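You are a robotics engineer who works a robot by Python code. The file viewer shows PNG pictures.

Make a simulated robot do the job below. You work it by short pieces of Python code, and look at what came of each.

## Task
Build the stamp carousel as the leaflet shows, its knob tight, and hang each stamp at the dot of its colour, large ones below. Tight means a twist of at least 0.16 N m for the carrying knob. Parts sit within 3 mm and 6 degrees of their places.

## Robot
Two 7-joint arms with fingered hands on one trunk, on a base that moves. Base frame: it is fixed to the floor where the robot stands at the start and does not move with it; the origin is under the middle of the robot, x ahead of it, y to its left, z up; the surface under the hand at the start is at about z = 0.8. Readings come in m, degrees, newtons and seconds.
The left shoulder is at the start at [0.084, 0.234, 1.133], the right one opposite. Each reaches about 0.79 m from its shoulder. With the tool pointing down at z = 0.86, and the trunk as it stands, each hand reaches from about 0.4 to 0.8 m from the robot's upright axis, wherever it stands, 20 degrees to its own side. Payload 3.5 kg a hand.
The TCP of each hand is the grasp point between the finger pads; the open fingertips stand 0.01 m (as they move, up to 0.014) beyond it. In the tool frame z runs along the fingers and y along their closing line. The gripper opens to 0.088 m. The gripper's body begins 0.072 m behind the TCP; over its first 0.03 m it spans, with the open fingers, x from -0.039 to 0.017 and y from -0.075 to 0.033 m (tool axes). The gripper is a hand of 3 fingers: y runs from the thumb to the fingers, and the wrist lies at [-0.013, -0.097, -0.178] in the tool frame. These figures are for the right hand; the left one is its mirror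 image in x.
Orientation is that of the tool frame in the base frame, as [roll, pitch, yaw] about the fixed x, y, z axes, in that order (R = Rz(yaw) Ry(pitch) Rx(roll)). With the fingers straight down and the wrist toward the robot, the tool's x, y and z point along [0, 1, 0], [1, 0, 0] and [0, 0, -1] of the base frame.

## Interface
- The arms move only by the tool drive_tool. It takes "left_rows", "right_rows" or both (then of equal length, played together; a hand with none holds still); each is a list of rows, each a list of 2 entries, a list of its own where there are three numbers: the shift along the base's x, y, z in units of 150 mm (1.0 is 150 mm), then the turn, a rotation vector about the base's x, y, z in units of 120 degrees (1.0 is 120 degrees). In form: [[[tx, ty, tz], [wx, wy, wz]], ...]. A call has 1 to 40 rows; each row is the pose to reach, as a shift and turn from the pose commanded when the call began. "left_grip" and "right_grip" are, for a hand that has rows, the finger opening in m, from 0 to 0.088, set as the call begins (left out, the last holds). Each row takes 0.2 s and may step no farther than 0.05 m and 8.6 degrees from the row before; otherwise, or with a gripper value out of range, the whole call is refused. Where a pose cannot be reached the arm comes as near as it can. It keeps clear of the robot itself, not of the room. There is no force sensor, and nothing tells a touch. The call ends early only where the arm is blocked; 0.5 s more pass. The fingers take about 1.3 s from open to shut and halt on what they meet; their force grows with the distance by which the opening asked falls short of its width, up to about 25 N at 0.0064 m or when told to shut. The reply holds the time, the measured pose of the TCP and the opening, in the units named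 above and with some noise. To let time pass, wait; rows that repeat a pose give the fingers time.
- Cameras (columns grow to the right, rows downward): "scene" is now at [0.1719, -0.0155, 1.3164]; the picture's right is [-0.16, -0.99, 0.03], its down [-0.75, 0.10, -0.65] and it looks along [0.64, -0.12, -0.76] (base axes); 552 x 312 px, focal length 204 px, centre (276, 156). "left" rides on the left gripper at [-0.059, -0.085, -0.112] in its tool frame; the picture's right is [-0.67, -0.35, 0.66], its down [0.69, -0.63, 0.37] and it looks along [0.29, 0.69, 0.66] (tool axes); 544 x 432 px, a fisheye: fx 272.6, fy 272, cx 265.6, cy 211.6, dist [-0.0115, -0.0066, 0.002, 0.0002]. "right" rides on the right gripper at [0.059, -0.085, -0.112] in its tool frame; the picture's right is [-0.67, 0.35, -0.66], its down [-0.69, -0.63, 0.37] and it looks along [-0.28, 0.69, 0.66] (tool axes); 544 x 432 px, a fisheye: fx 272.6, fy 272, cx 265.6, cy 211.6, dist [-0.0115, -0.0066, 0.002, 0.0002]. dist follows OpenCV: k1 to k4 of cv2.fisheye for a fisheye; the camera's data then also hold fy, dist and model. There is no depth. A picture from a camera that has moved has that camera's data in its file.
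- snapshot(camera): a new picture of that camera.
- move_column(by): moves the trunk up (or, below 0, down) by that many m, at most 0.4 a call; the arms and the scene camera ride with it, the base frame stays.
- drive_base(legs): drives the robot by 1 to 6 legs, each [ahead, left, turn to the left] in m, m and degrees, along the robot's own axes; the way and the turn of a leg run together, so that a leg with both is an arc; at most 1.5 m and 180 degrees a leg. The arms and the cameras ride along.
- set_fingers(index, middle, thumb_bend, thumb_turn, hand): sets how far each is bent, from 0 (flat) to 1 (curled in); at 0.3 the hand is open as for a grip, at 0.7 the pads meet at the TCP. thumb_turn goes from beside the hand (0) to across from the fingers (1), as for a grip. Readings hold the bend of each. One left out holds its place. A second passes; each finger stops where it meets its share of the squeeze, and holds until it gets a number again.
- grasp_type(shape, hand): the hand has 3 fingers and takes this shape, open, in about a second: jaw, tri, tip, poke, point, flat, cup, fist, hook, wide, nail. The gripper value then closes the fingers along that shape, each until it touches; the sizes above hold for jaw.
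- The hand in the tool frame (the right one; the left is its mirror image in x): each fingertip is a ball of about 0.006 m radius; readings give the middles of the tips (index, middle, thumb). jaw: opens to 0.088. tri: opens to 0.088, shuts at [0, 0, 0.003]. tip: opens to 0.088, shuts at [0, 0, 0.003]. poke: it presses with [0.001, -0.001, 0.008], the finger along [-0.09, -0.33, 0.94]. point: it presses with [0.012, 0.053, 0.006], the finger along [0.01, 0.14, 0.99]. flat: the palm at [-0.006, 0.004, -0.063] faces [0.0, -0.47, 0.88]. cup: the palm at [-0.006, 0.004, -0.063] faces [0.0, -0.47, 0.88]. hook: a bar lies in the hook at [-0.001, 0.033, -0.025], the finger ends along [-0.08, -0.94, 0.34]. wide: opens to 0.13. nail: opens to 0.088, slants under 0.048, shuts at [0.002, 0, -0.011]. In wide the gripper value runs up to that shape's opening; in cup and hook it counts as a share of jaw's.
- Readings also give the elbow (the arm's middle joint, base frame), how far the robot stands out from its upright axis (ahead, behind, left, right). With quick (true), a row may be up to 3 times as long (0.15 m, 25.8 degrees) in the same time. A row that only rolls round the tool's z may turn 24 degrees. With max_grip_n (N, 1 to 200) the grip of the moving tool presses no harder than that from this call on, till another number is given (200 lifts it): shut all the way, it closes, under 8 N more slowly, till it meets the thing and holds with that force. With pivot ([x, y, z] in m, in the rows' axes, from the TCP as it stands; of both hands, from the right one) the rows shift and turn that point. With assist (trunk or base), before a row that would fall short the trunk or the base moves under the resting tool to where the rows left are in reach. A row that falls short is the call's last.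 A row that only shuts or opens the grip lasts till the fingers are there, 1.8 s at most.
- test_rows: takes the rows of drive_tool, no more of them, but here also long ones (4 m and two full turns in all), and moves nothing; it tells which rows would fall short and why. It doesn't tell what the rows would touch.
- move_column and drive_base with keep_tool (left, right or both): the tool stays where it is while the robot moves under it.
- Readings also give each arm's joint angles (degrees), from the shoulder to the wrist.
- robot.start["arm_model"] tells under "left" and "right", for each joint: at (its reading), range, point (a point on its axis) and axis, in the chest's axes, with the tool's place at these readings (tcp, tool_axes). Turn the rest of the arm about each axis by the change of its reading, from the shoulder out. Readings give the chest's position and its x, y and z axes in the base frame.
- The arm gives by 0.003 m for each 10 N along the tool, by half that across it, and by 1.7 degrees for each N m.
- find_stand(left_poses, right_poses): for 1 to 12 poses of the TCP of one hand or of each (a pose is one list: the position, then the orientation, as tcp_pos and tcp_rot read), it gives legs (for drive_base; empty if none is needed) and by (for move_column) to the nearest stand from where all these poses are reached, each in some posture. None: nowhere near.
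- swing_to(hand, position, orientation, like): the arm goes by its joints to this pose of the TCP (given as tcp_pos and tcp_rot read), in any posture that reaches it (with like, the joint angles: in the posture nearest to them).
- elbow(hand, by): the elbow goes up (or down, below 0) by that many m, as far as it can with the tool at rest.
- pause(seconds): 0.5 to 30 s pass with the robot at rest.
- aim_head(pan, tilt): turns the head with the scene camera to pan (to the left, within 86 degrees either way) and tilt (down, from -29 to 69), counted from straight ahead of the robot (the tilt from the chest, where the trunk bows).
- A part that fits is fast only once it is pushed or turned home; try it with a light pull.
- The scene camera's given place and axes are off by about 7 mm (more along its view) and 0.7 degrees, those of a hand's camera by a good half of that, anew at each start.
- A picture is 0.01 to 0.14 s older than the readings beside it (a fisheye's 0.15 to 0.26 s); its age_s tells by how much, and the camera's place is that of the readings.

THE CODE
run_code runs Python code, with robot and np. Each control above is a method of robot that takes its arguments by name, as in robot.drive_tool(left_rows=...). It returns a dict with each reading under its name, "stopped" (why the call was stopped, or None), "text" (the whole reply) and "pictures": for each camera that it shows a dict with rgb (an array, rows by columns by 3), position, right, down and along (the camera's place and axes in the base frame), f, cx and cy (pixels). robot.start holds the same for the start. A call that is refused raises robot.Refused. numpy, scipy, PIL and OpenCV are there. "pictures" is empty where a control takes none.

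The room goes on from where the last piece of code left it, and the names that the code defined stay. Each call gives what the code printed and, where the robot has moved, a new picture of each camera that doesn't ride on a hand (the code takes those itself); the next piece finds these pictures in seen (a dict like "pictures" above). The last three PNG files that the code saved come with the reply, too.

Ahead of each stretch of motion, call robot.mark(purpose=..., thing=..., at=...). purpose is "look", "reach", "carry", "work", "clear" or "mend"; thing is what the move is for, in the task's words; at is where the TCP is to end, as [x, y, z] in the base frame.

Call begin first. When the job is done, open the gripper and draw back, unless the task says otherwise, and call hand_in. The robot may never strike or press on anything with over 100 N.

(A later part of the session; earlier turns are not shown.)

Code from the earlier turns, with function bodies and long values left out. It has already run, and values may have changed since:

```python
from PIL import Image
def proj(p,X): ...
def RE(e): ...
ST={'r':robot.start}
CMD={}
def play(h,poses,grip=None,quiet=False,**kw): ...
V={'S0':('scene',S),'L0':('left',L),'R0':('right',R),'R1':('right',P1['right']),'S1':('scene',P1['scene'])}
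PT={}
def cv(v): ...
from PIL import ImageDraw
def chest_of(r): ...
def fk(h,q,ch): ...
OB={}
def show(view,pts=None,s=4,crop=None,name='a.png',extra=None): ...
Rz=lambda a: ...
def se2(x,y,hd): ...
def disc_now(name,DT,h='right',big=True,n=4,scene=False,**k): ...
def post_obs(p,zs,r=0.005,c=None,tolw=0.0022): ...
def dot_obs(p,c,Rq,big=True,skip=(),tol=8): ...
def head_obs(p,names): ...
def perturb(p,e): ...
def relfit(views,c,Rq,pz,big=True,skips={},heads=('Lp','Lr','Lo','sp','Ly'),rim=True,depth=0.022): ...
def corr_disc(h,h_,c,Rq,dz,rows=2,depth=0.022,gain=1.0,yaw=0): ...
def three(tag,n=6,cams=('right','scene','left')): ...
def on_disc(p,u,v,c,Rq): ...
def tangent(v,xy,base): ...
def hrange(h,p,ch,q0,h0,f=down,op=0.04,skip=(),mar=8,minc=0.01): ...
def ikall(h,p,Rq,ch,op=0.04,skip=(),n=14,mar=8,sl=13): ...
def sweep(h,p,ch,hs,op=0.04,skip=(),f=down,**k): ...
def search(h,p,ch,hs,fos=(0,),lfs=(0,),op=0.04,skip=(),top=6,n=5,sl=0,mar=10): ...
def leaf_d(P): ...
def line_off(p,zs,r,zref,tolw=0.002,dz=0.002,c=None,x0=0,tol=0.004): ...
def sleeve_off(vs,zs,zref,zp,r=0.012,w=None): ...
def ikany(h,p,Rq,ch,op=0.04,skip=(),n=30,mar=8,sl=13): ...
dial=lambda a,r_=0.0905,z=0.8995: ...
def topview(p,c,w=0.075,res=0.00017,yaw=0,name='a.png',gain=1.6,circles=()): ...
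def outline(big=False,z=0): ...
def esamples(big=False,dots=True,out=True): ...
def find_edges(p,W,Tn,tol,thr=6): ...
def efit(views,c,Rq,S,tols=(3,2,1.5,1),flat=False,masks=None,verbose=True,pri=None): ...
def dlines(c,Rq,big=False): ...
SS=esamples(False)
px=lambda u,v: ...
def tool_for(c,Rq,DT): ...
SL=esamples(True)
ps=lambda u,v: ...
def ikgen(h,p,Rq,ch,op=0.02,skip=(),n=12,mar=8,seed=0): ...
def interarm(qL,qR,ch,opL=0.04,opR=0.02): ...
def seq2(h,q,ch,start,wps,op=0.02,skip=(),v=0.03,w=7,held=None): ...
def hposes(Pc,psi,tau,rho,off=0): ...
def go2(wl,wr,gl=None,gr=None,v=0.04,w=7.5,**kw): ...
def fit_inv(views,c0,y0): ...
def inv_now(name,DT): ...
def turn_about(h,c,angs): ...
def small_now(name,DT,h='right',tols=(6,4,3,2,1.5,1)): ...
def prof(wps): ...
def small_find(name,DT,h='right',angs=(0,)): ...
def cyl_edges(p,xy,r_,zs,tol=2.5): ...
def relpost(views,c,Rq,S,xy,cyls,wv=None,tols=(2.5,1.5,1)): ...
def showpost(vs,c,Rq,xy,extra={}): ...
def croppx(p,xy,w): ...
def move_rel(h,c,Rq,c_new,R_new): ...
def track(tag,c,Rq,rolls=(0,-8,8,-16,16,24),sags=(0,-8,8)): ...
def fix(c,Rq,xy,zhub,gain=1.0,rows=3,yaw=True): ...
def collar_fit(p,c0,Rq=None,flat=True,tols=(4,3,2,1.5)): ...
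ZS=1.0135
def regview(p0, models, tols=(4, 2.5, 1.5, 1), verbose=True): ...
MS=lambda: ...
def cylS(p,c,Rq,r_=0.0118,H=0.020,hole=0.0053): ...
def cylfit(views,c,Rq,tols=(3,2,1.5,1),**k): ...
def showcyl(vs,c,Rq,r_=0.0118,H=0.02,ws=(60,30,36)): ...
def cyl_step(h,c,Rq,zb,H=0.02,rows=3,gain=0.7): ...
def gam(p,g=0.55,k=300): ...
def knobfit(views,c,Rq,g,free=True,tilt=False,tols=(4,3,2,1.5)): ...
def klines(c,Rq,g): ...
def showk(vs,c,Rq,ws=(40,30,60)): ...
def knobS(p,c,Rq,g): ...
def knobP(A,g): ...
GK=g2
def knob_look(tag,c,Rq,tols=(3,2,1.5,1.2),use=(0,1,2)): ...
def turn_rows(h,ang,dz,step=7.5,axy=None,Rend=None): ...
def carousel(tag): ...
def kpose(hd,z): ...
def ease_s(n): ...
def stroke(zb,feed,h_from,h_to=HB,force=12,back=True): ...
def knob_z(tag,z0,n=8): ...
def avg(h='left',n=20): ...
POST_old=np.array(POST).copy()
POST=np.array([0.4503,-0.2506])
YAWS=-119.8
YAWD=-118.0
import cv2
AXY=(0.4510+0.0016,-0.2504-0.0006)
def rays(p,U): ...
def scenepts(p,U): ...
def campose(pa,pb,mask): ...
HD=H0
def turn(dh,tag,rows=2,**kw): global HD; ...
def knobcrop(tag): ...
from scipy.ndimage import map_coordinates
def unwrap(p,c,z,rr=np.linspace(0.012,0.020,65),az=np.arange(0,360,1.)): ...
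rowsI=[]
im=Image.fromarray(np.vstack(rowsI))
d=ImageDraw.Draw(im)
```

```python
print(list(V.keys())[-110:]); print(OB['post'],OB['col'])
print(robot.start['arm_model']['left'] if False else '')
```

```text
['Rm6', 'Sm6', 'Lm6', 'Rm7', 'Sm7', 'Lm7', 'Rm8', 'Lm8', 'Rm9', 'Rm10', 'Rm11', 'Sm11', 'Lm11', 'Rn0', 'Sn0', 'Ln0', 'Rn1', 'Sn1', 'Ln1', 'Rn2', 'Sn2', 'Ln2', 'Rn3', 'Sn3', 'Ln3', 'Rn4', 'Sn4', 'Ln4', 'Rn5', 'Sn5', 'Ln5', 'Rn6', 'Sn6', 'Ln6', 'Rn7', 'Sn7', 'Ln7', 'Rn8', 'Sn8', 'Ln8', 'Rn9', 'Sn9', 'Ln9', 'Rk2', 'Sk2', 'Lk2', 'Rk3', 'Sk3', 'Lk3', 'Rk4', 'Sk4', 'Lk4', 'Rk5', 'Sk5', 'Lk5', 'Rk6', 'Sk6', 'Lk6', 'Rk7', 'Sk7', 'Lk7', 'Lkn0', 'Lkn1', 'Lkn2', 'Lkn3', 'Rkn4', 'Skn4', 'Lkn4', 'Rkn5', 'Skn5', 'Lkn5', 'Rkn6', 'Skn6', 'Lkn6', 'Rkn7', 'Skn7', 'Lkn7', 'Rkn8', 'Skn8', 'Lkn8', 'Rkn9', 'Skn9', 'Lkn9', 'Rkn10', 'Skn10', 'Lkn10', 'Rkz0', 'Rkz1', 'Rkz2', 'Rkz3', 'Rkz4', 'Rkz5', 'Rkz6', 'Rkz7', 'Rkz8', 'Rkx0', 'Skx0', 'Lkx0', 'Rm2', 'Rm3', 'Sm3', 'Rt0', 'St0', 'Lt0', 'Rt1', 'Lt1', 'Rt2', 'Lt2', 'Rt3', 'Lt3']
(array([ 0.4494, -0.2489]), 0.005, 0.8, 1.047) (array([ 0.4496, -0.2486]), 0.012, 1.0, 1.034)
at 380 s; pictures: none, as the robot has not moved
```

```python
def crop_(t,z=1.04,h=30,s=6,g=0.6,xy=POST_old):
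    p=cv(t); u=proj(p,np.array([*xy,z])).astype(int); im=p['rgb'][max(u[1]-h,0):u[1]+h,max(u[0]-h,0):u[0]+h]
    im=cv2.resize((255*(im/255.)**g).astype(np.uint8),(2*h*s,2*h*s),interpolation=cv2.INTER_CUBIC); cv2.putText(im,t,(4,16),0,0.6,(255,255,0),1); return im
Image.fromarray(np.vstack([np.hstack([crop_(t) for t in ts]) for ts in (('Rkn4','Rkn6','Rkn8','Rkn10'),('Rkz0','Rkz2','Rkz4','Rkz5'),('Rkz6','Rkz7','Rm2','Rt3'))])).save('a.png')
print(list(V.keys())[:80])
```

```text
['S0', 'L0', 'R0', 'R1', 'S1', 'Sd', 'Su', 'S2', 'L2', 'L3', 'L4', 'L5', 'L6', 'S6', 'L7', 'S7', 'L8', 'S8', 'L9', 'L10', 'S10', 'L11', 'L12', 'S12', 'R13', 'S13', 'R14', 'R15', 'R16', 'R17', 'R18', 'R19', 'R20', 'S20', 'L20', 'R21', 'S21', 'L21', 'R22', 'S22', 'L22', 'R23', 'S23', 'L23', 'R24', 'S24', 'L24', 'R25', 'S25', 'L25', 'R26', 'S26', 'L26', 'R27', 'S27', 'L27', 'R28', 'S28', 'L28', 'R30', 'S30', 'L30', 'R31', 'S31', 'L31', 'R32', 'S32', 'L32', 'R33', 'S33', 'L33', 'R34', 'S34', 'L34', 'R35', 'S35', 'L35', 'R36', 'L36', 'Rd0']
at 380 s; pictures: a.png
```

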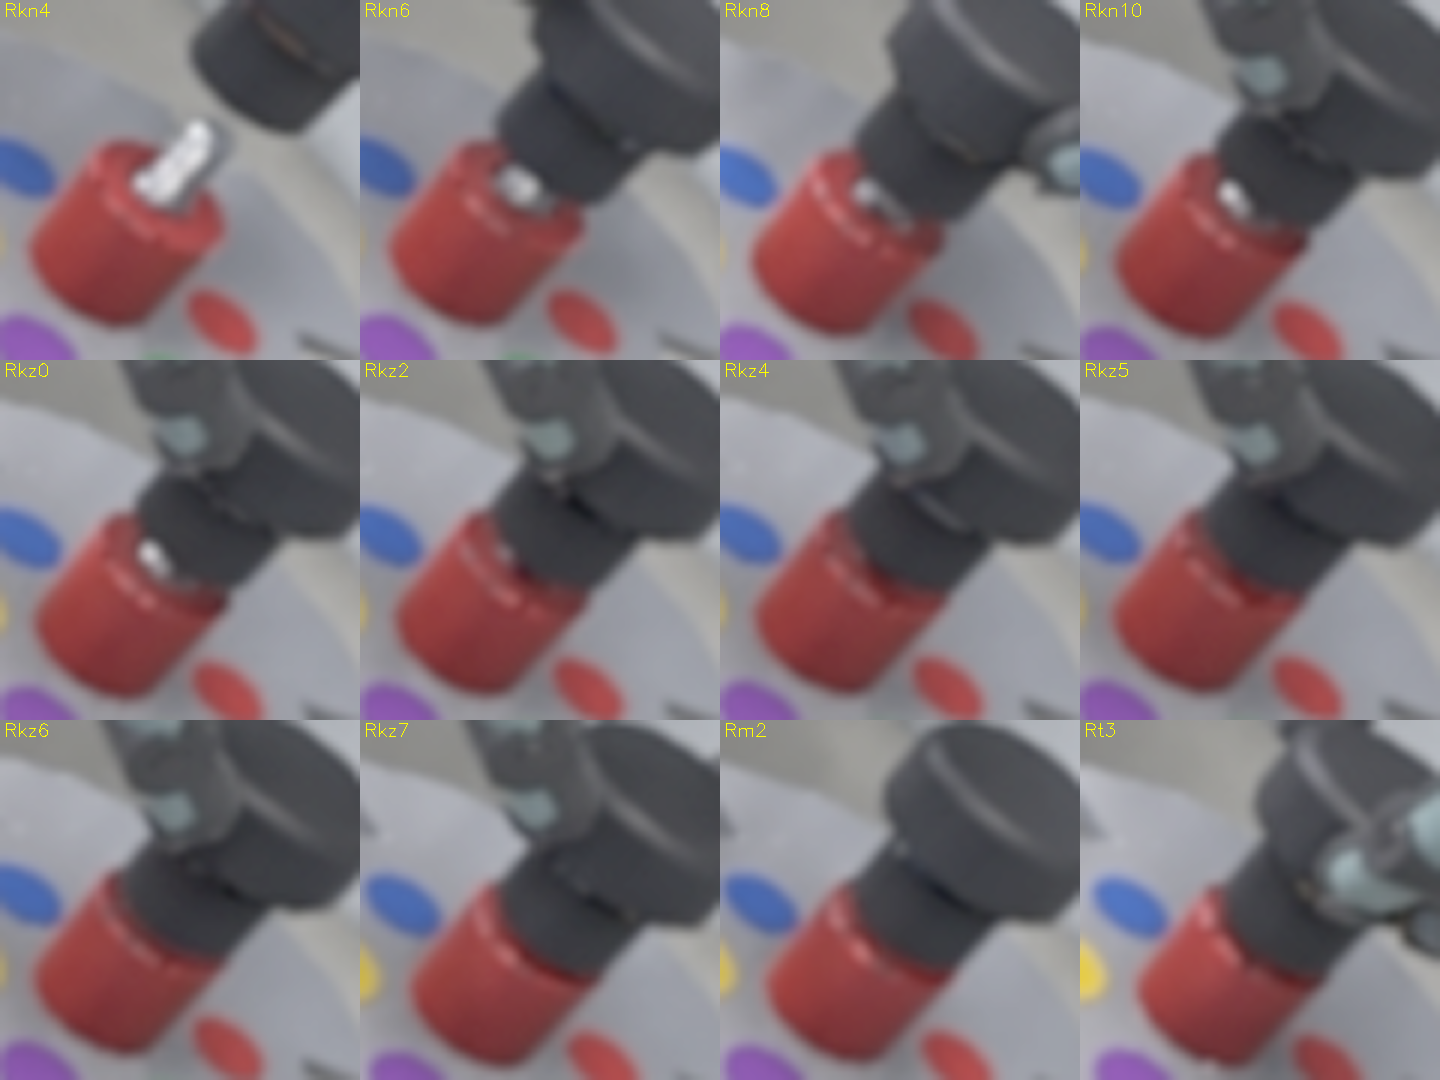

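```python
def mask_for(p):
    # static background only: floor and table, away from own hand, carousel and the other hand
    H,W=p['rgb'].shape[:2]; G=np.stack(np.meshgrid(np.arange(W),np.arange(H)),-1).astype(float); d=rays(p,G); o=p['position']
    m=np.hypot(G[...,0]-p['cx'],G[...,1]-p['cy'])<275
    own=np.zeros((H,W),np.uint8); cv2.fillPoly(own,[np.array([(0,180),(100,165),(190,145),(300,215),(330,310),(250,345),(150,320),(110,400),(110,432),(0,432)])],1); m&=own==0
    for c_,r_ in [([*POST,0.9],0.105),([*POST,1.01],0.075),([*POST,0.82],0.09)]+[(np.array(ST['r']['right_tcp_pos'])+RE(ST['r']['right_tcp_rot']).apply(x),0.07) for x in ([0,0,0],[0,0,-0.06],[0,-0.03,-0.12],[0,-0.09,-0.18])]:
        v=np.array(c_)-o; m&=np.linalg.norm(np.cross(d,v),axis=-1)>r_
    return m&(d[...,2]<-0.25)
r=play('left',[CMD['left']]*1,grip=0.046,quiet=True); r=robot.pause(seconds=0.5); ST['r']=r
vs=three('t4',12,('right','left'))
m=mask_for(cv('Lt3')); p,rv,n,med=campose(cv('Lt3'),vs[1],m); print(np.round(rv,3),n,med,np.round((p['position']-cv('Lt3')['position'])*1000,2))
print(r['left_tcp_pos'],r['left_tcp_rot'],r['left_fingertips'],r['left_joint angles'])
a=efit(vs[:1],np.array([*POST,ZS+0.002]),Rz(YAWS),SS); b=efit(vs[:1],np.array([*POST,0.904]),Rz(YAWD),SL)
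q=dict(vs[1]); q['rgb']=(q['rgb']*(0.5+0.5*m[...,None])).astype(np.uint8); show(q,{},2,None,'a.png')
def knob_in_hand(tag,z0=1.0642):
    p0=cv('L'+tag); p=regview(p0,MS(),verbose=False); r=ST['r']; Rt=RE(r['left_tcp_rot']); sh=p['position']-p0['position']
    return Rt.inv().apply(np.array([*POST,z0])-sh-np.array(r['left_tcp_pos']))
print('knob in tool',np.round(knob_in_hand('t4')*1000,1))
```

```text
[ 0.147 -0.519 -0.237] 400 0.04809859571219022 [ 1.31 -2.04 -0.82]
[0.4496, -0.2517, 1.0622] [-180.0, 0.0, -52.0] [[-0.005, 0.0284, 0.0031], [0.0091, 0.0292, 0.0037], [0.0006, -0.0306, 0.0033]] [63.7, 84.6, -57.1, 128.9, 102.8, -57.6, 24.9]
efit [ 0.4501 -0.2506  1.0164] normal [0.  0.1] yaw -119.9 n 247 inl 199 med 0.21
efit [ 0.4537 -0.2506  0.9009] normal [-0.3  0. ] yaw -118.3 n 334 inl 248 med 0.29
knob in tool [ 2.4 -2.3 -4.2]
at 383 s; pictures: scene, a.png
```

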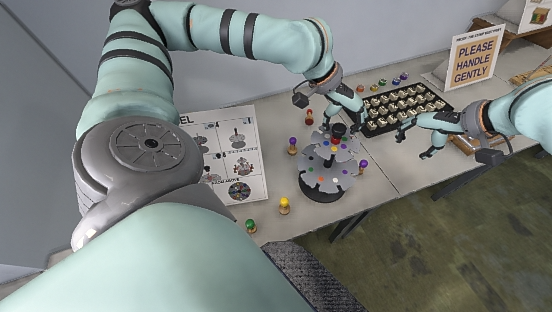

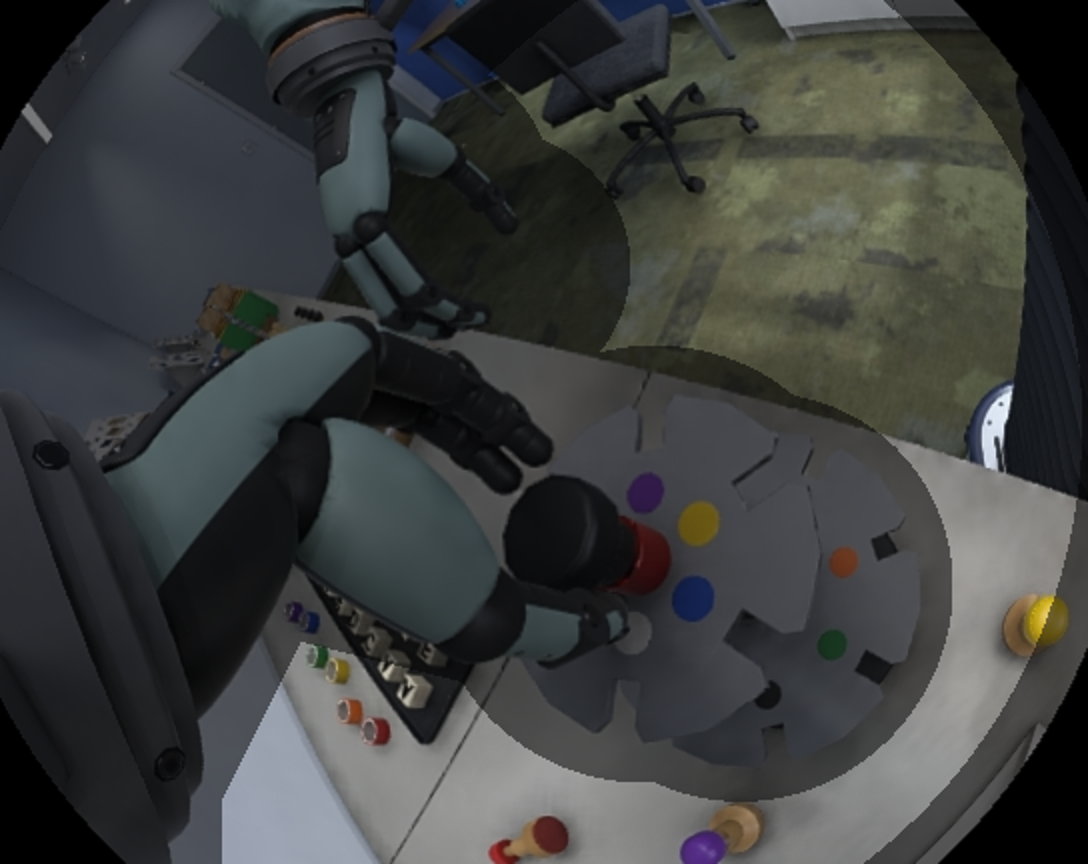

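```python
AXY=(AXY[0]+0.0006,AXY[1]-0.0008); ZK=1.0625
r=play('left',[kpose(HD,ZK)],grip=0.0,max_grip_n=25,quiet=True); print(r['left_fingertips'],r['left_opening'])
vs=three('t5',12,('right','left'))
def facets(tags,az=(20,140)):
    rowsI=[]
    for t in tags:
        p=regview(cv('L'+t),MS(),verbose=False)
        I=unwrap(p,np.array([*POST,1.0642]),1.0637,az=np.arange(az[0],az[1],0.5)); I=(255*np.clip((I-20)/110.,0,1)**0.8).astype(np.uint8)
        I=cv2.resize(I,None,fx=5,fy=2.5,interpolation=cv2.INTER_CUBIC); cv2.putText(I,t,(4,30),0,0.6,(255,255,0),1); rowsI.append(I); rowsI.append(np.full((4,I.shape[1],3),255,np.uint8))
    im=Image.fromarray(np.vstack(rowsI)); d=ImageDraw.Draw(im)
    for a_ in range(az[0],az[1],10): x=(a_-az[0])*10; d.line([x,0,x,im.height],fill=(255,255,0)); d.text((x+3,2),str(a_),fill=(255,0,0))
    im.save('f.png')
def turn(dh,tag,ref,rows=3,dz=0,**kw):
    global HD,ZK
    ps=[kpose(HD+dh*(i+1)/rows,ZK+dz*min(1,(i+1))) for i in range(rows)]; HD+=dh; ZK+=dz
    r=play('left',ps+[ps[-1]]*3,quiet=True,**kw); vs=three(tag,12,('right','left'))
    p,rv,n,med=campose(cv('L'+ref),vs[1],mask_for(cv('L'+ref))&mask_for(vs[1]))
    a=efit(vs[:1],np.array([*POST,ZS+0.002]),Rz(YAWS),SS,verbose=False); b=efit(vs[:1],np.array([*POST,0.904]),Rz(YAWD),SL,verbose=False); yw=lambda R_:np.degrees(np.arctan2(*R_.apply([1,0,0])[[1,0]]))
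    print(tag,'HD',HD,'true',np.round(rv,2),n,round(med,2),'read',r['left_tcp_rot'],'err',np.round((np.array(r['left_tcp_pos'])-CMD['left'][0])*1000,1),'tips',r['left_fingertips'],r['left_bend'],'small',np.round(a[0],4),'%.1f large %.1f'%(yw(a[1]),yw(b[1])))
    return p
turn(-10,'t6','t4',dz=-0.0012)
facets(['t3','t4','t5','t6'])
Image.fromarray(np.hstack([cv2.resize((255*(cv(t)['rgb'][225:315,240:330]/255.)**0.45).astype(np.uint8),None,fx=5,fy=5,interpolation=cv2.INTER_CUBIC) for t in ('Lt4','Lt5','Lt6')])).save('b.png')
```

```text
[[-0.0047, 0.0221, 0.0029], [0.0093, 0.0217, 0.0043], [0.0004, -0.0249, 0.0037]] 0.0341
t6 HD -152 true [-0.08  0.13 -9.87] 384 0.05 read [179.8, 0.1, -61.8] err [-1.1  0.8 -0.4] tips [[-0.0052, 0.0163, 0.0028], [0.0103, 0.0156, 0.0028], [-0.0033, -0.0213, 0.0021]] [0.61, 0.62, 0.56, 0.99] small [ 0.4499 -0.2503  1.0166] -119.9 large -118.3
at 385 s; pictures: scene, f.png, b.png
```

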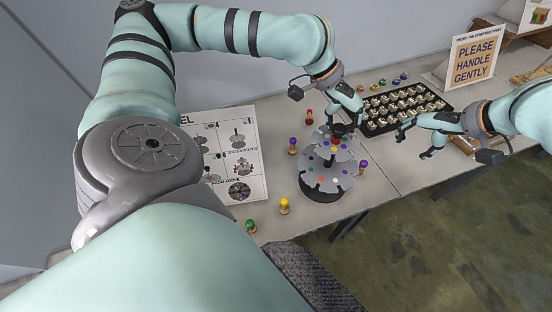

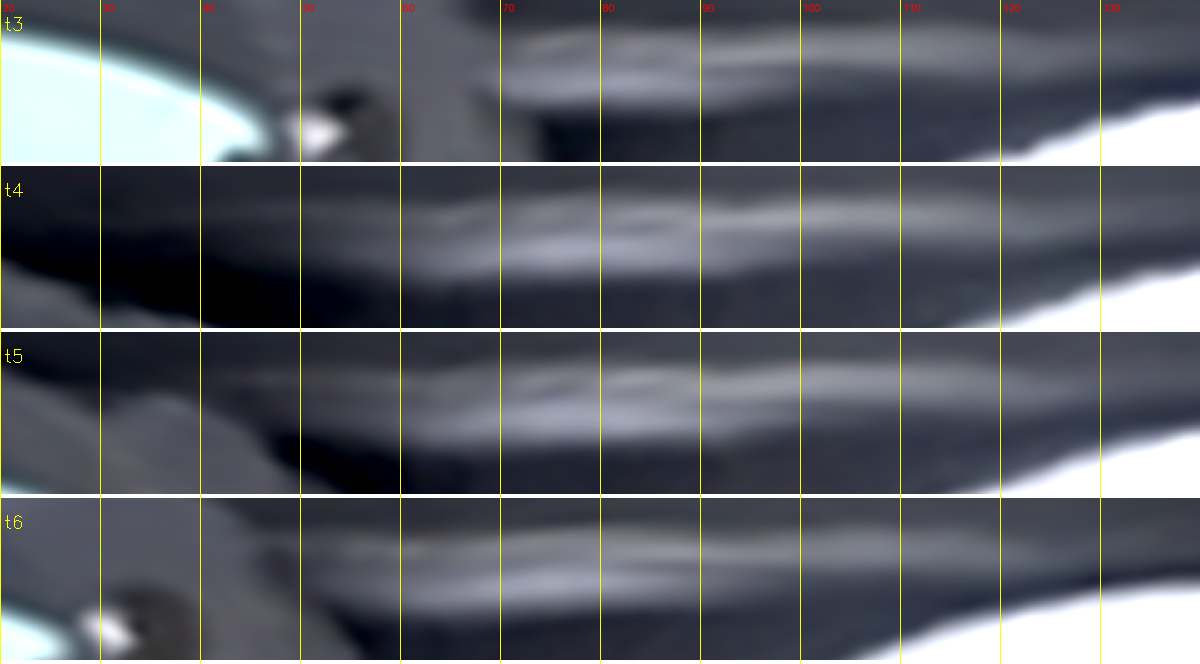

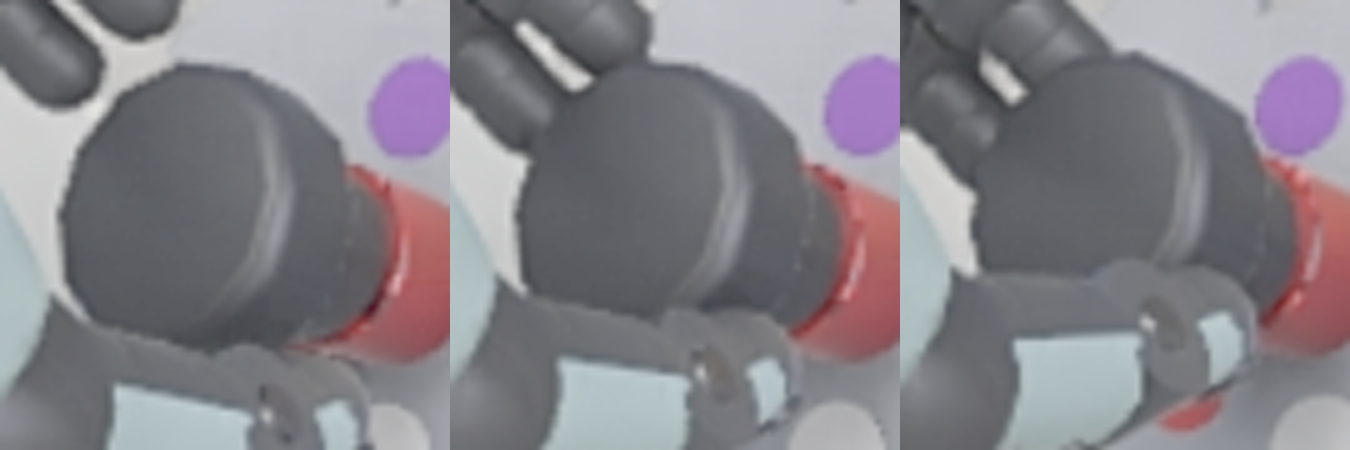

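```python
turn(-8,'t7','t4')
facets(['t0','t2','t4','t6','t7'],az=(30,150))
Image.fromarray(np.hstack([cv2.resize((255*(cv(t)['rgb'][225:315,240:330]/255.)**0.45).astype(np.uint8),None,fx=5,fy=5,interpolation=cv2.INTER_CUBIC) for t in ('Lt0','Lt6','Lt7')])).save('b.png')
```

```text
t7 HD -160 true [  0.1    0.21 -17.64] 327 0.05 read [179.9, 0.1, -69.6] err [-0.8 -2.1  0.4] tips [[-0.0039, 0.0169, 0.0031], [0.0103, 0.0156, 0.0028], [-0.0044, -0.0203, 0.0024]] [0.6, 0.62, 0.56, 0.98] small [ 0.45   -0.2505  1.0165] -119.8 large -118.3
at 386 s; pictures: scene, f.png, b.png
```

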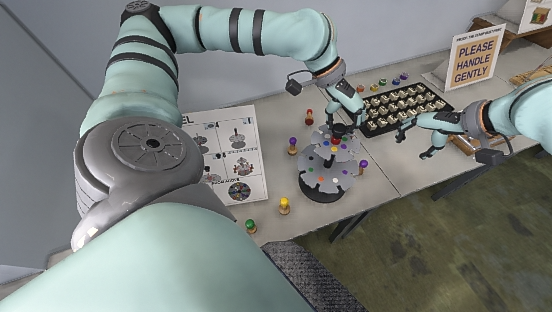

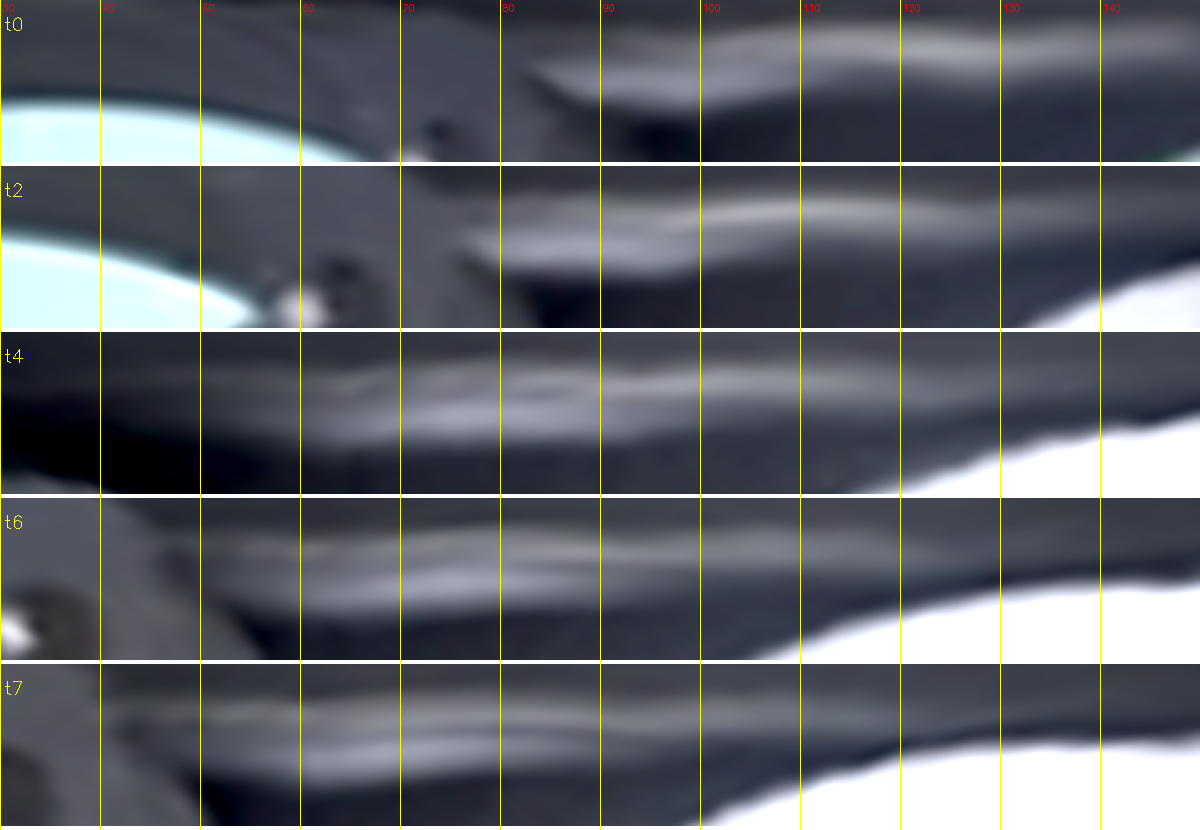

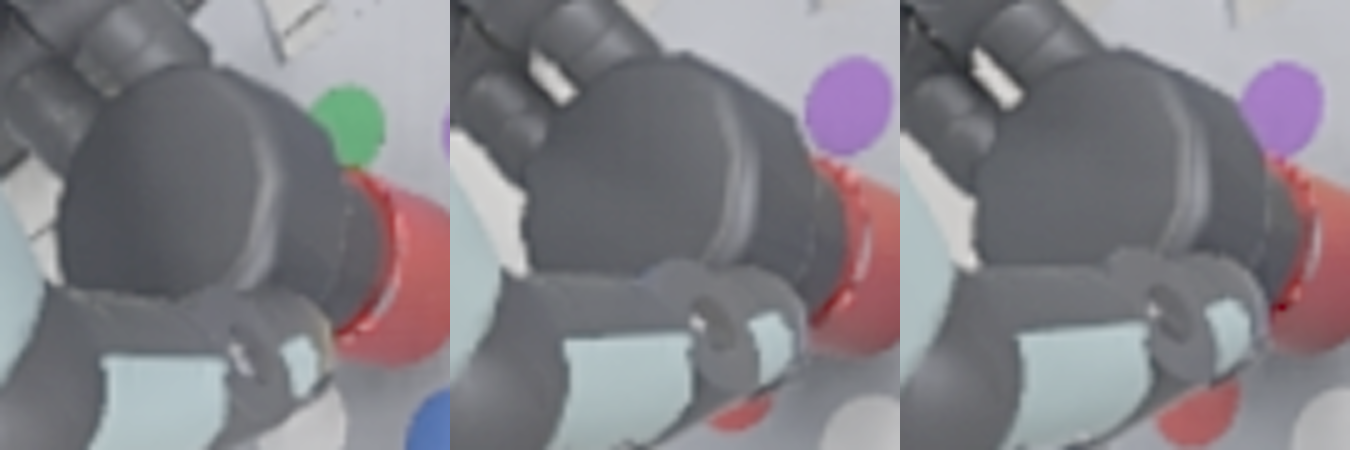

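```python
turn(-8,'t8','t4')
facets(['t4','t6','t7','t8'],az=(30,150))
Image.fromarray(np.hstack([cv2.resize((255*(cv(t)['rgb'][225:315,240:330]/255.)**0.45).astype(np.uint8),None,fx=5,fy=5,interpolation=cv2.INTER_CUBIC) for t in ('Lt6','Lt7','Lt8')])).save('b.png')
```

```text
t8 HD -168 true [  0.07   0.15 -24.94] 234 0.05 read [179.8, 0.1, -77.0] err [-2.3  2.4  2.4] tips [[-0.0052, 0.0159, 0.0022], [0.0103, 0.0156, 0.0028], [-0.0037, -0.0197, 0.002]] [0.61, 0.62, 0.56, 0.99] small [ 0.4493 -0.251   1.0167] -119.9 large -118.3
at 388 s; pictures: scene, f.png, b.png
```

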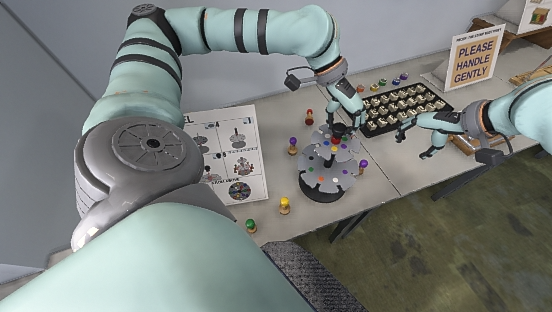

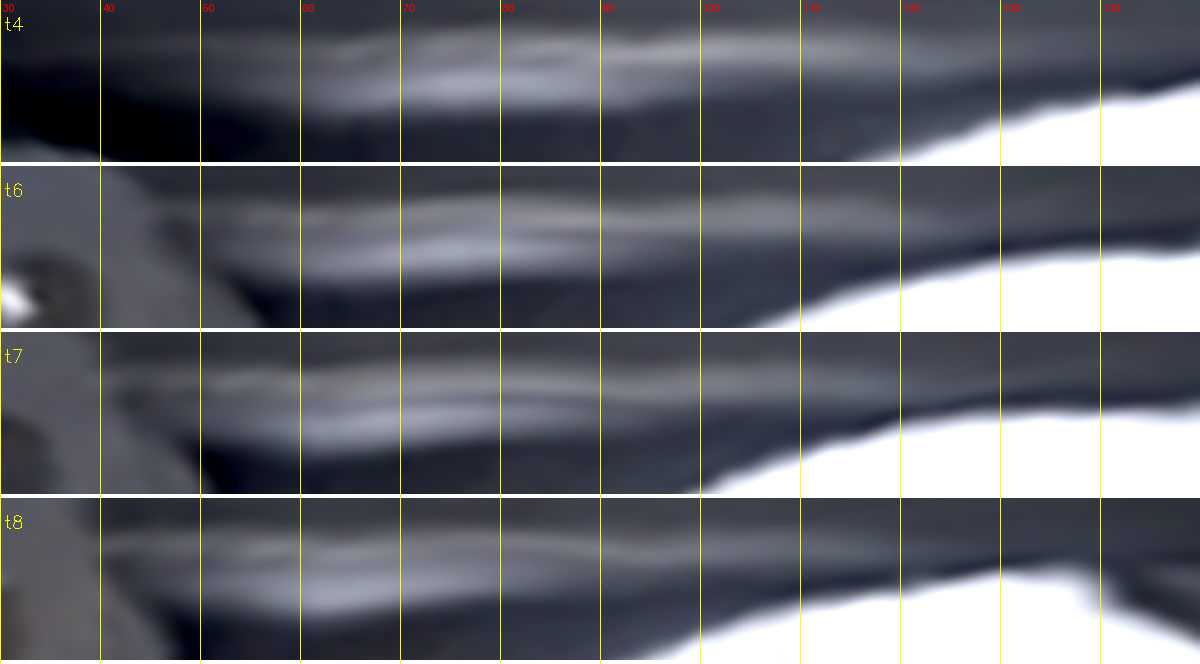

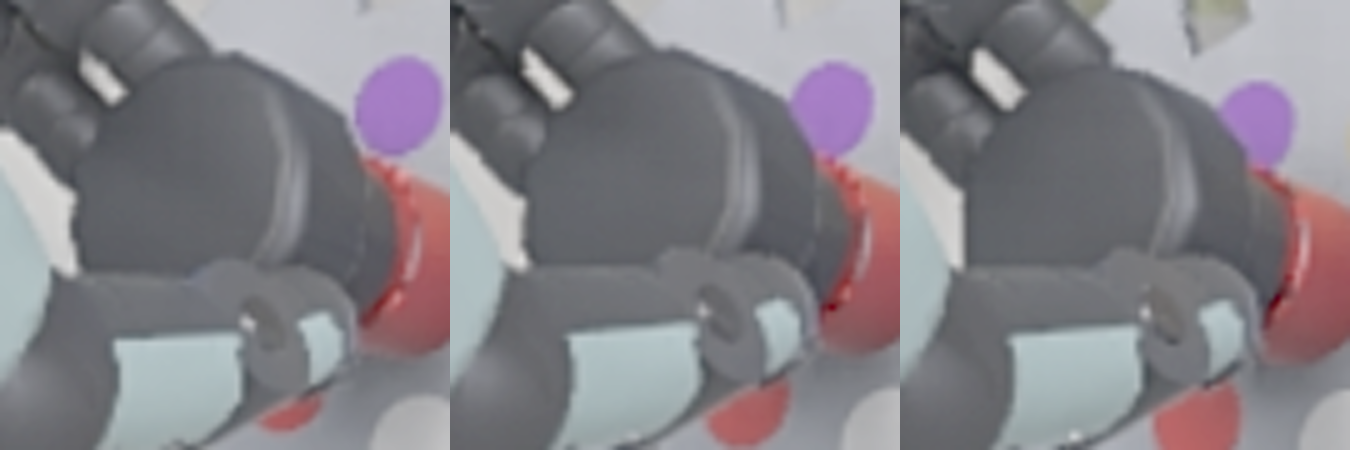

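```python
r=robot.pause(seconds=0.8); ST['r']=r; print(r['left_tcp_pos'],r['left_tcp_rot'],r['left_fingertips'],r['left_joint angles'])
vs=three('t9',12,('right','left'))
m=mask_for(cv('Lt9'))
p,rv,n,med=campose(cv('Lt8'),vs[1],m); print('settle',np.round(rv,3),n,med,np.round((p['position']-cv('Lt8')['position'])*1000,2))
a=efit(vs[:1],np.array([*POST,ZS+0.002]),Rz(YAWS),SS)
Image.fromarray(np.hstack([cv2.resize((255*(cv(t)['rgb'][225:315,240:330]/255.)**0.45).astype(np.uint8),None,fx=5,fy=5,interpolation=cv2.INTER_CUBIC) for t in ('Lt7','Lt8','Lt9')])).save('b.png')
```

```text
[0.4495, -0.2492, 1.0637] [179.8, 0.1, -77.0] [[-0.0054, 0.0171, 0.0025], [0.0103, 0.0156, 0.0028], [-0.0037, -0.0197, 0.002]] [61.7, 80.1, -53.6, 118.9, 127.3, -65.9, -11.9]
settle [ 0.066  0.025 -0.07 ] 400 0.052738627636870206 [ 0.21 -0.28 -0.02]
efit [ 0.4497 -0.2507  1.0167] normal [0.1 0. ] yaw -119.9 n 256 inl 209 med 0.25
at 388 s; pictures: scene, b.png
```

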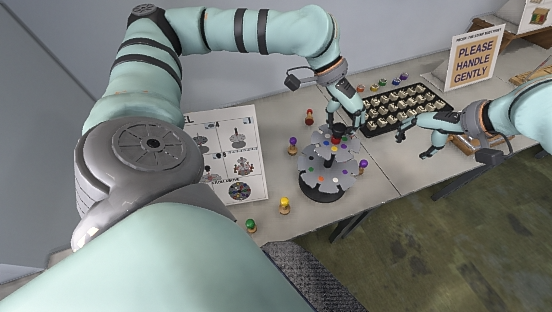

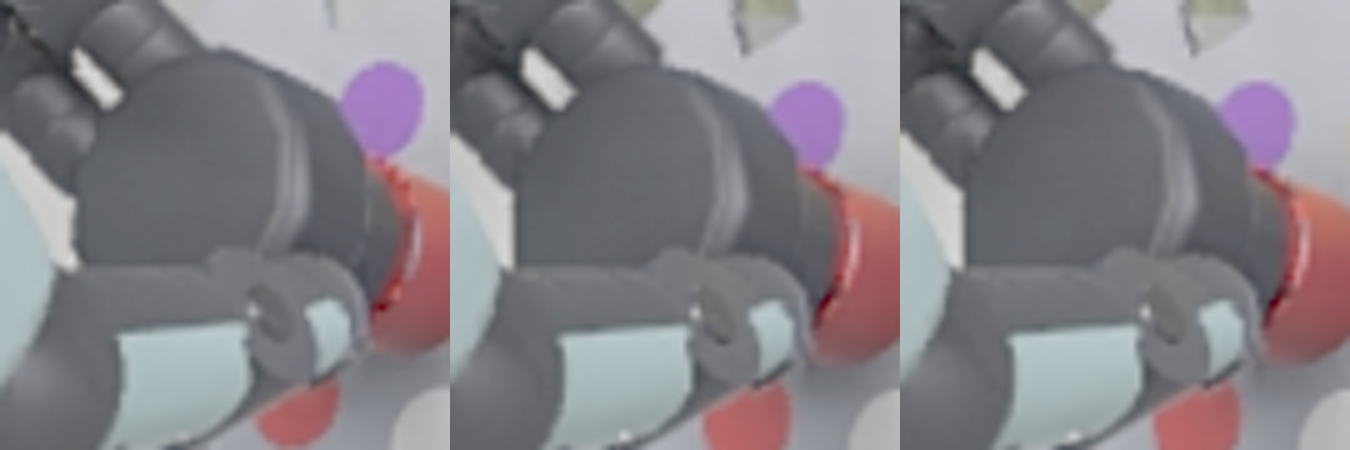

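```python
J9=np.array(ST['r']['left_joint angles'])
r=play('left',[CMD['left']]*1,grip=0.046,quiet=True); r=robot.pause(seconds=0.5); ST['r']=r
vs=three('t10',12,('right','left'))
p,rv10,n,med=campose(cv('Lt9'),vs[1],m); print('spring',np.round(rv10,3),n,med,np.round((p['position']-cv('Lt9')['position'])*1000,2))
print(r['left_tcp_pos'],r['left_tcp_rot'],r['left_fingertips'],r['left_joint angles'],np.round(np.array(r['left_joint angles'])-J9,2),CMD['left'][0])
a=efit(vs[:1],np.array([*POST,ZS+0.002]),Rz(YAWS),SS); b=efit(vs[:1],np.array([*POST,0.904]),Rz(YAWD),SL)
facets(['t4','t7','t9','t10'],az=(30,150))
```

```text
spring [ 0.039 -0.164 -0.82 ] 400 0.07365213650895441 [ 1.23 -2.08 -1.5 ]
[0.4514, -0.2519, 1.0606] [-180.0, 0.2, -77.8] [[-0.0047, 0.028, 0.0033], [0.0099, 0.0293, 0.0032], [-0.0005, -0.0299, 0.0029]] [61.7, 79.9, -53.7, 118.6, 127.7, -66.4, -12.7] [ 0.  -0.2 -0.1 -0.3  0.4 -0.5 -0.8] [ 0.4518 -0.2516  1.0613]
efit [ 0.4501 -0.2505  1.0165] normal [0.  0.1] yaw -119.9 n 261 inl 209 med 0.23
efit [ 0.4536 -0.2505  0.9011] normal [-0.2  0.1] yaw -118.3 n 329 inl 238 med 0.28
at 390 s; pictures: scene, f.png
```

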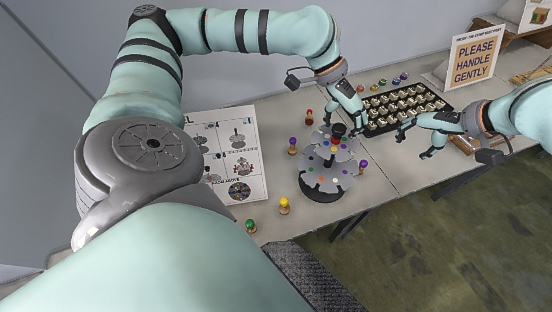

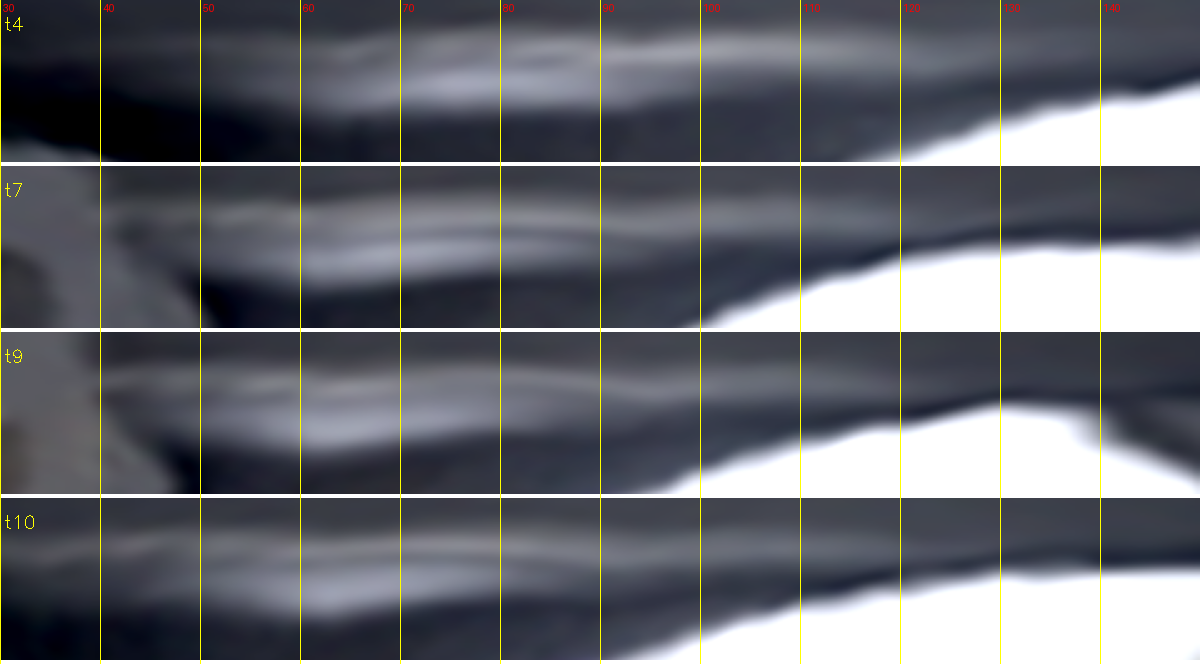

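```python
r=ST['r']; ch=chest_of(r)
def jac(q):
    p,Rm,pts,axs=fk('left',q,ch); return np.vstack([np.cross(axs,p-pts).T,axs.T]),p,Rm
for nm,q,dq,cam,dpos in (('16N',[63.7,84.6,-57.1,128.9,102.8,-57.6,24.9],[0.1,-0.1,0,-0.1,0.2,-0.6,-0.2],[0.147,-0.519,-0.237],[1.31,-2.04,-0.82]),('25N',r['left_joint angles'],[0,-0.2,-0.1,-0.3,0.4,-0.5,-0.8],rv10,[1.23,-2.08,-1.5])):
    J,p,Rm=jac(np.array(q,float)); print(nm,'twist from joints',np.round(J[:3]@np.radians(dq)*1000,2),np.round(J[3:]@np.array(dq),2))
    for ratio in (2,4,8):
        kk=np.array([ratio]*4+[1,1,1.]); C=J@np.diag(1/kk)@J.T; sc=np.radians(1.7)/C[5,5]; C*=sc
        cpos=Rm@np.array([-0.059,-0.085,-0.112]); dth=np.radians(cam); dp=np.array(dpos)/1000-np.cross(dth,cpos)
        # wrench: F (3) + Tz + two small bending moments
        A=np.vstack([C/np.r_[[0.0004]*3,[0.0005]*3][:,None],(np.diag(sc/kk)@J.T)/np.radians(0.1),np.eye(6)[3:5]/0.05]); b_=np.r_[np.r_[dp,dth]/np.r_[[0.0004]*3,[0.0005]*3],np.radians(dq)/np.radians(0.1),0,0]
        w=np.linalg.lstsq(A,b_,rcond=None)[0]; print('  ratio',ratio,'F',np.round(w[:3],1),'M',np.round(w[3:],3),'res',np.round(np.abs(A@w-b_).max(),1),'C mm/10N',np.round(np.diag(C)[:3]*1e4,1),'deg/Nm',np.round(np.degrees(np.diag(C)[3:]),2))
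```

```text
16N twist from joints [ 1.05 -0.08 -0.37] [ 0.01 -0.51 -0.26]
  ratio 2 F [ 1.  -0.2 -0.4] M [ 0.095 -0.025 -0.303] res 5.8 C mm/10N [26.8 20.  25.2] deg/Nm [2.07 1.7  1.7 ]
  ratio 4 F [ 1.1  0.4 -0.1] M [ 0.082 -0.012 -0.207] res 6.1 C mm/10N [23.5 16.9 18.6] deg/Nm [2.18 2.23 1.7 ]
  ratio 8 F [ 1.2  0.8 -0. ] M [ 0.056  0.002 -0.15 ] res 6.1 C mm/10N [20.6 14.2 12.8] deg/Nm [2.28 2.69 1.7 ]
25N twist from joints [ 0.65  0.01 -1.25] [-0.   -0.22 -0.75]
  ratio 2 F [ 0.1 -1.1 -1.1] M [ 0.136  0.103 -0.606] res 6.2 C mm/10N [22.5 16.7 22.3] deg/Nm [1.81 1.29 1.7 ]
  ratio 4 F [-0.1 -0.3 -0.8] M [ 0.111  0.097 -0.529] res 6.7 C mm/10N [18.7 13.7 15.9] deg/Nm [1.82 1.57 1.7 ]
  ratio 8 F [-0.4  0.2 -0.9] M [ 0.071  0.071 -0.495] res 6.7 C mm/10N [15.7 11.3 10.8] deg/Nm [1.83 1.79 1.7 ]
at 390 s; pictures: none, as the robot has not moved
```

```python
import time
import types
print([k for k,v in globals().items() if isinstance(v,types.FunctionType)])
print({k:(np.round(v[0],4).tolist(),)+tuple(v[1:]) if isinstance(v,tuple) else v for k,v in OB.items()})
print({k:np.round(v,4).tolist() for k,v in PT.items()})
```

```text
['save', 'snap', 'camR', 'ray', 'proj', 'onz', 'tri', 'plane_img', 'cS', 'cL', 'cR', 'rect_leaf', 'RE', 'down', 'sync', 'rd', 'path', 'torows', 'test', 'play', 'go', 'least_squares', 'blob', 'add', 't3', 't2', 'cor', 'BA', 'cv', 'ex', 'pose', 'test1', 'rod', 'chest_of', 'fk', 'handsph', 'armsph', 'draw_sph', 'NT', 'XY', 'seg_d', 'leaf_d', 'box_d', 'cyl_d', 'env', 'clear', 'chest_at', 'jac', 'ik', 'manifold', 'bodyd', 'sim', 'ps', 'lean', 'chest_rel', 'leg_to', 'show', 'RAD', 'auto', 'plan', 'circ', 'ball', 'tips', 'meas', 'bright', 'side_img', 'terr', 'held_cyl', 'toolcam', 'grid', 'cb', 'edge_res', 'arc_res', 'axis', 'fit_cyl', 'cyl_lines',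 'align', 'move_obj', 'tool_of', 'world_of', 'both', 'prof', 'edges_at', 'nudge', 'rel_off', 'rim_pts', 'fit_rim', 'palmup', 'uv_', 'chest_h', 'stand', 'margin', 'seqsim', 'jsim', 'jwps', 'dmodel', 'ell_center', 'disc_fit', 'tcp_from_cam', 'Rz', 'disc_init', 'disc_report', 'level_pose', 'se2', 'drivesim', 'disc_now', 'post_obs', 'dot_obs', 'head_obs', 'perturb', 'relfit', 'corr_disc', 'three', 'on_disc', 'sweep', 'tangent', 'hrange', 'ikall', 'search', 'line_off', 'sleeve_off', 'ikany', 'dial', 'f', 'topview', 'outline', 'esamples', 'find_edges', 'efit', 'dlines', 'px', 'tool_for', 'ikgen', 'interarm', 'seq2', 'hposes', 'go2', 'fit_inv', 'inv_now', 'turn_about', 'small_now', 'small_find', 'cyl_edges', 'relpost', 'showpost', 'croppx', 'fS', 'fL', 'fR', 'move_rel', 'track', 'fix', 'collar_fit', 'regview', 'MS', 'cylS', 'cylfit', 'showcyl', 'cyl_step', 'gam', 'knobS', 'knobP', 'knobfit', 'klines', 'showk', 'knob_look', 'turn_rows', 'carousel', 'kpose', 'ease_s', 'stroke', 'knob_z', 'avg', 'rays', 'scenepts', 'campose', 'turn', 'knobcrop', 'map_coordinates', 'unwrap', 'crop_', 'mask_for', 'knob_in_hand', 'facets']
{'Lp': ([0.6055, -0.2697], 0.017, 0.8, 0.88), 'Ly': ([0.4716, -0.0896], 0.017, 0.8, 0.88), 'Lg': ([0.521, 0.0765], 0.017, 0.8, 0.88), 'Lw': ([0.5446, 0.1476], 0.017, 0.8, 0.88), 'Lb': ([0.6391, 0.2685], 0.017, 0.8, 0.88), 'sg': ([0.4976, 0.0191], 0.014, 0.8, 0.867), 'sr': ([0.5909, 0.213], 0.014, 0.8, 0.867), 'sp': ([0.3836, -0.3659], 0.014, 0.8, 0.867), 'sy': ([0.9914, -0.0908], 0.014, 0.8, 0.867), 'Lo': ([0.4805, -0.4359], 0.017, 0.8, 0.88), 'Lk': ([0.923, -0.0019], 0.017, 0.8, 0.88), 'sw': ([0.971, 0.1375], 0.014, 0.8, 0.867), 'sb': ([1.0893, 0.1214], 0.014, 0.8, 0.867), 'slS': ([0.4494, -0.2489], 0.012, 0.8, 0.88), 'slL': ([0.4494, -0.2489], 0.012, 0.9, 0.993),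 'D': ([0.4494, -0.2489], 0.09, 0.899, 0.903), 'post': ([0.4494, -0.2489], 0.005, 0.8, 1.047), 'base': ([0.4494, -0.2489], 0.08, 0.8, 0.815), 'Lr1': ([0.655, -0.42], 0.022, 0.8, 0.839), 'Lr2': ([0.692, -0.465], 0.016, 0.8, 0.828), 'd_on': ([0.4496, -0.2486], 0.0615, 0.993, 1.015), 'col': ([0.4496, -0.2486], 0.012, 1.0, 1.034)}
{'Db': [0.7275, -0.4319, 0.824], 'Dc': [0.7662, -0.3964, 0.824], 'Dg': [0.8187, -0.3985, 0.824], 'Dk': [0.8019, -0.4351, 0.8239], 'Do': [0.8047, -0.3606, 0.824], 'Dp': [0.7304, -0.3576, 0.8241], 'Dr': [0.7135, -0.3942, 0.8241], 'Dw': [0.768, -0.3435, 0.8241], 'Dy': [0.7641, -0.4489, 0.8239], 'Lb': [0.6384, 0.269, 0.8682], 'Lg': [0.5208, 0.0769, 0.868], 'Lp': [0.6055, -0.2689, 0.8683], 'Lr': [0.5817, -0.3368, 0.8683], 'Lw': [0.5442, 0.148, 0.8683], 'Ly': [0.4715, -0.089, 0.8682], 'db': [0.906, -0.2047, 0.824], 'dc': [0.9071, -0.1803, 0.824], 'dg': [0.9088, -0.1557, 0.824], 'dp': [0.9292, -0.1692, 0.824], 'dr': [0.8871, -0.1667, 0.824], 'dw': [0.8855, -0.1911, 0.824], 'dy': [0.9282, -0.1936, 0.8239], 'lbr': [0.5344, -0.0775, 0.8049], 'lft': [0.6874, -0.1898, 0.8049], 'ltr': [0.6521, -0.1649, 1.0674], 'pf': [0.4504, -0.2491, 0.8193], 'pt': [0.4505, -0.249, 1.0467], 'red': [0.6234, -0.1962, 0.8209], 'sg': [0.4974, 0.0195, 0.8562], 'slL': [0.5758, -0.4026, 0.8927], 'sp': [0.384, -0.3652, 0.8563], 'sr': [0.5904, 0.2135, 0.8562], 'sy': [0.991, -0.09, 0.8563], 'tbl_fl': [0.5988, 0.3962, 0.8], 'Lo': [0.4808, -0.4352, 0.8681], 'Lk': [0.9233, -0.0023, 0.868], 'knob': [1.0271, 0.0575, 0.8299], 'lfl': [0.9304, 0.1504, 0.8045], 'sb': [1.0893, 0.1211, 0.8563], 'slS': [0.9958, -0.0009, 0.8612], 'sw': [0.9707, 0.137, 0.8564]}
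at 390 s; pictures: none, as the robot has not moved
```

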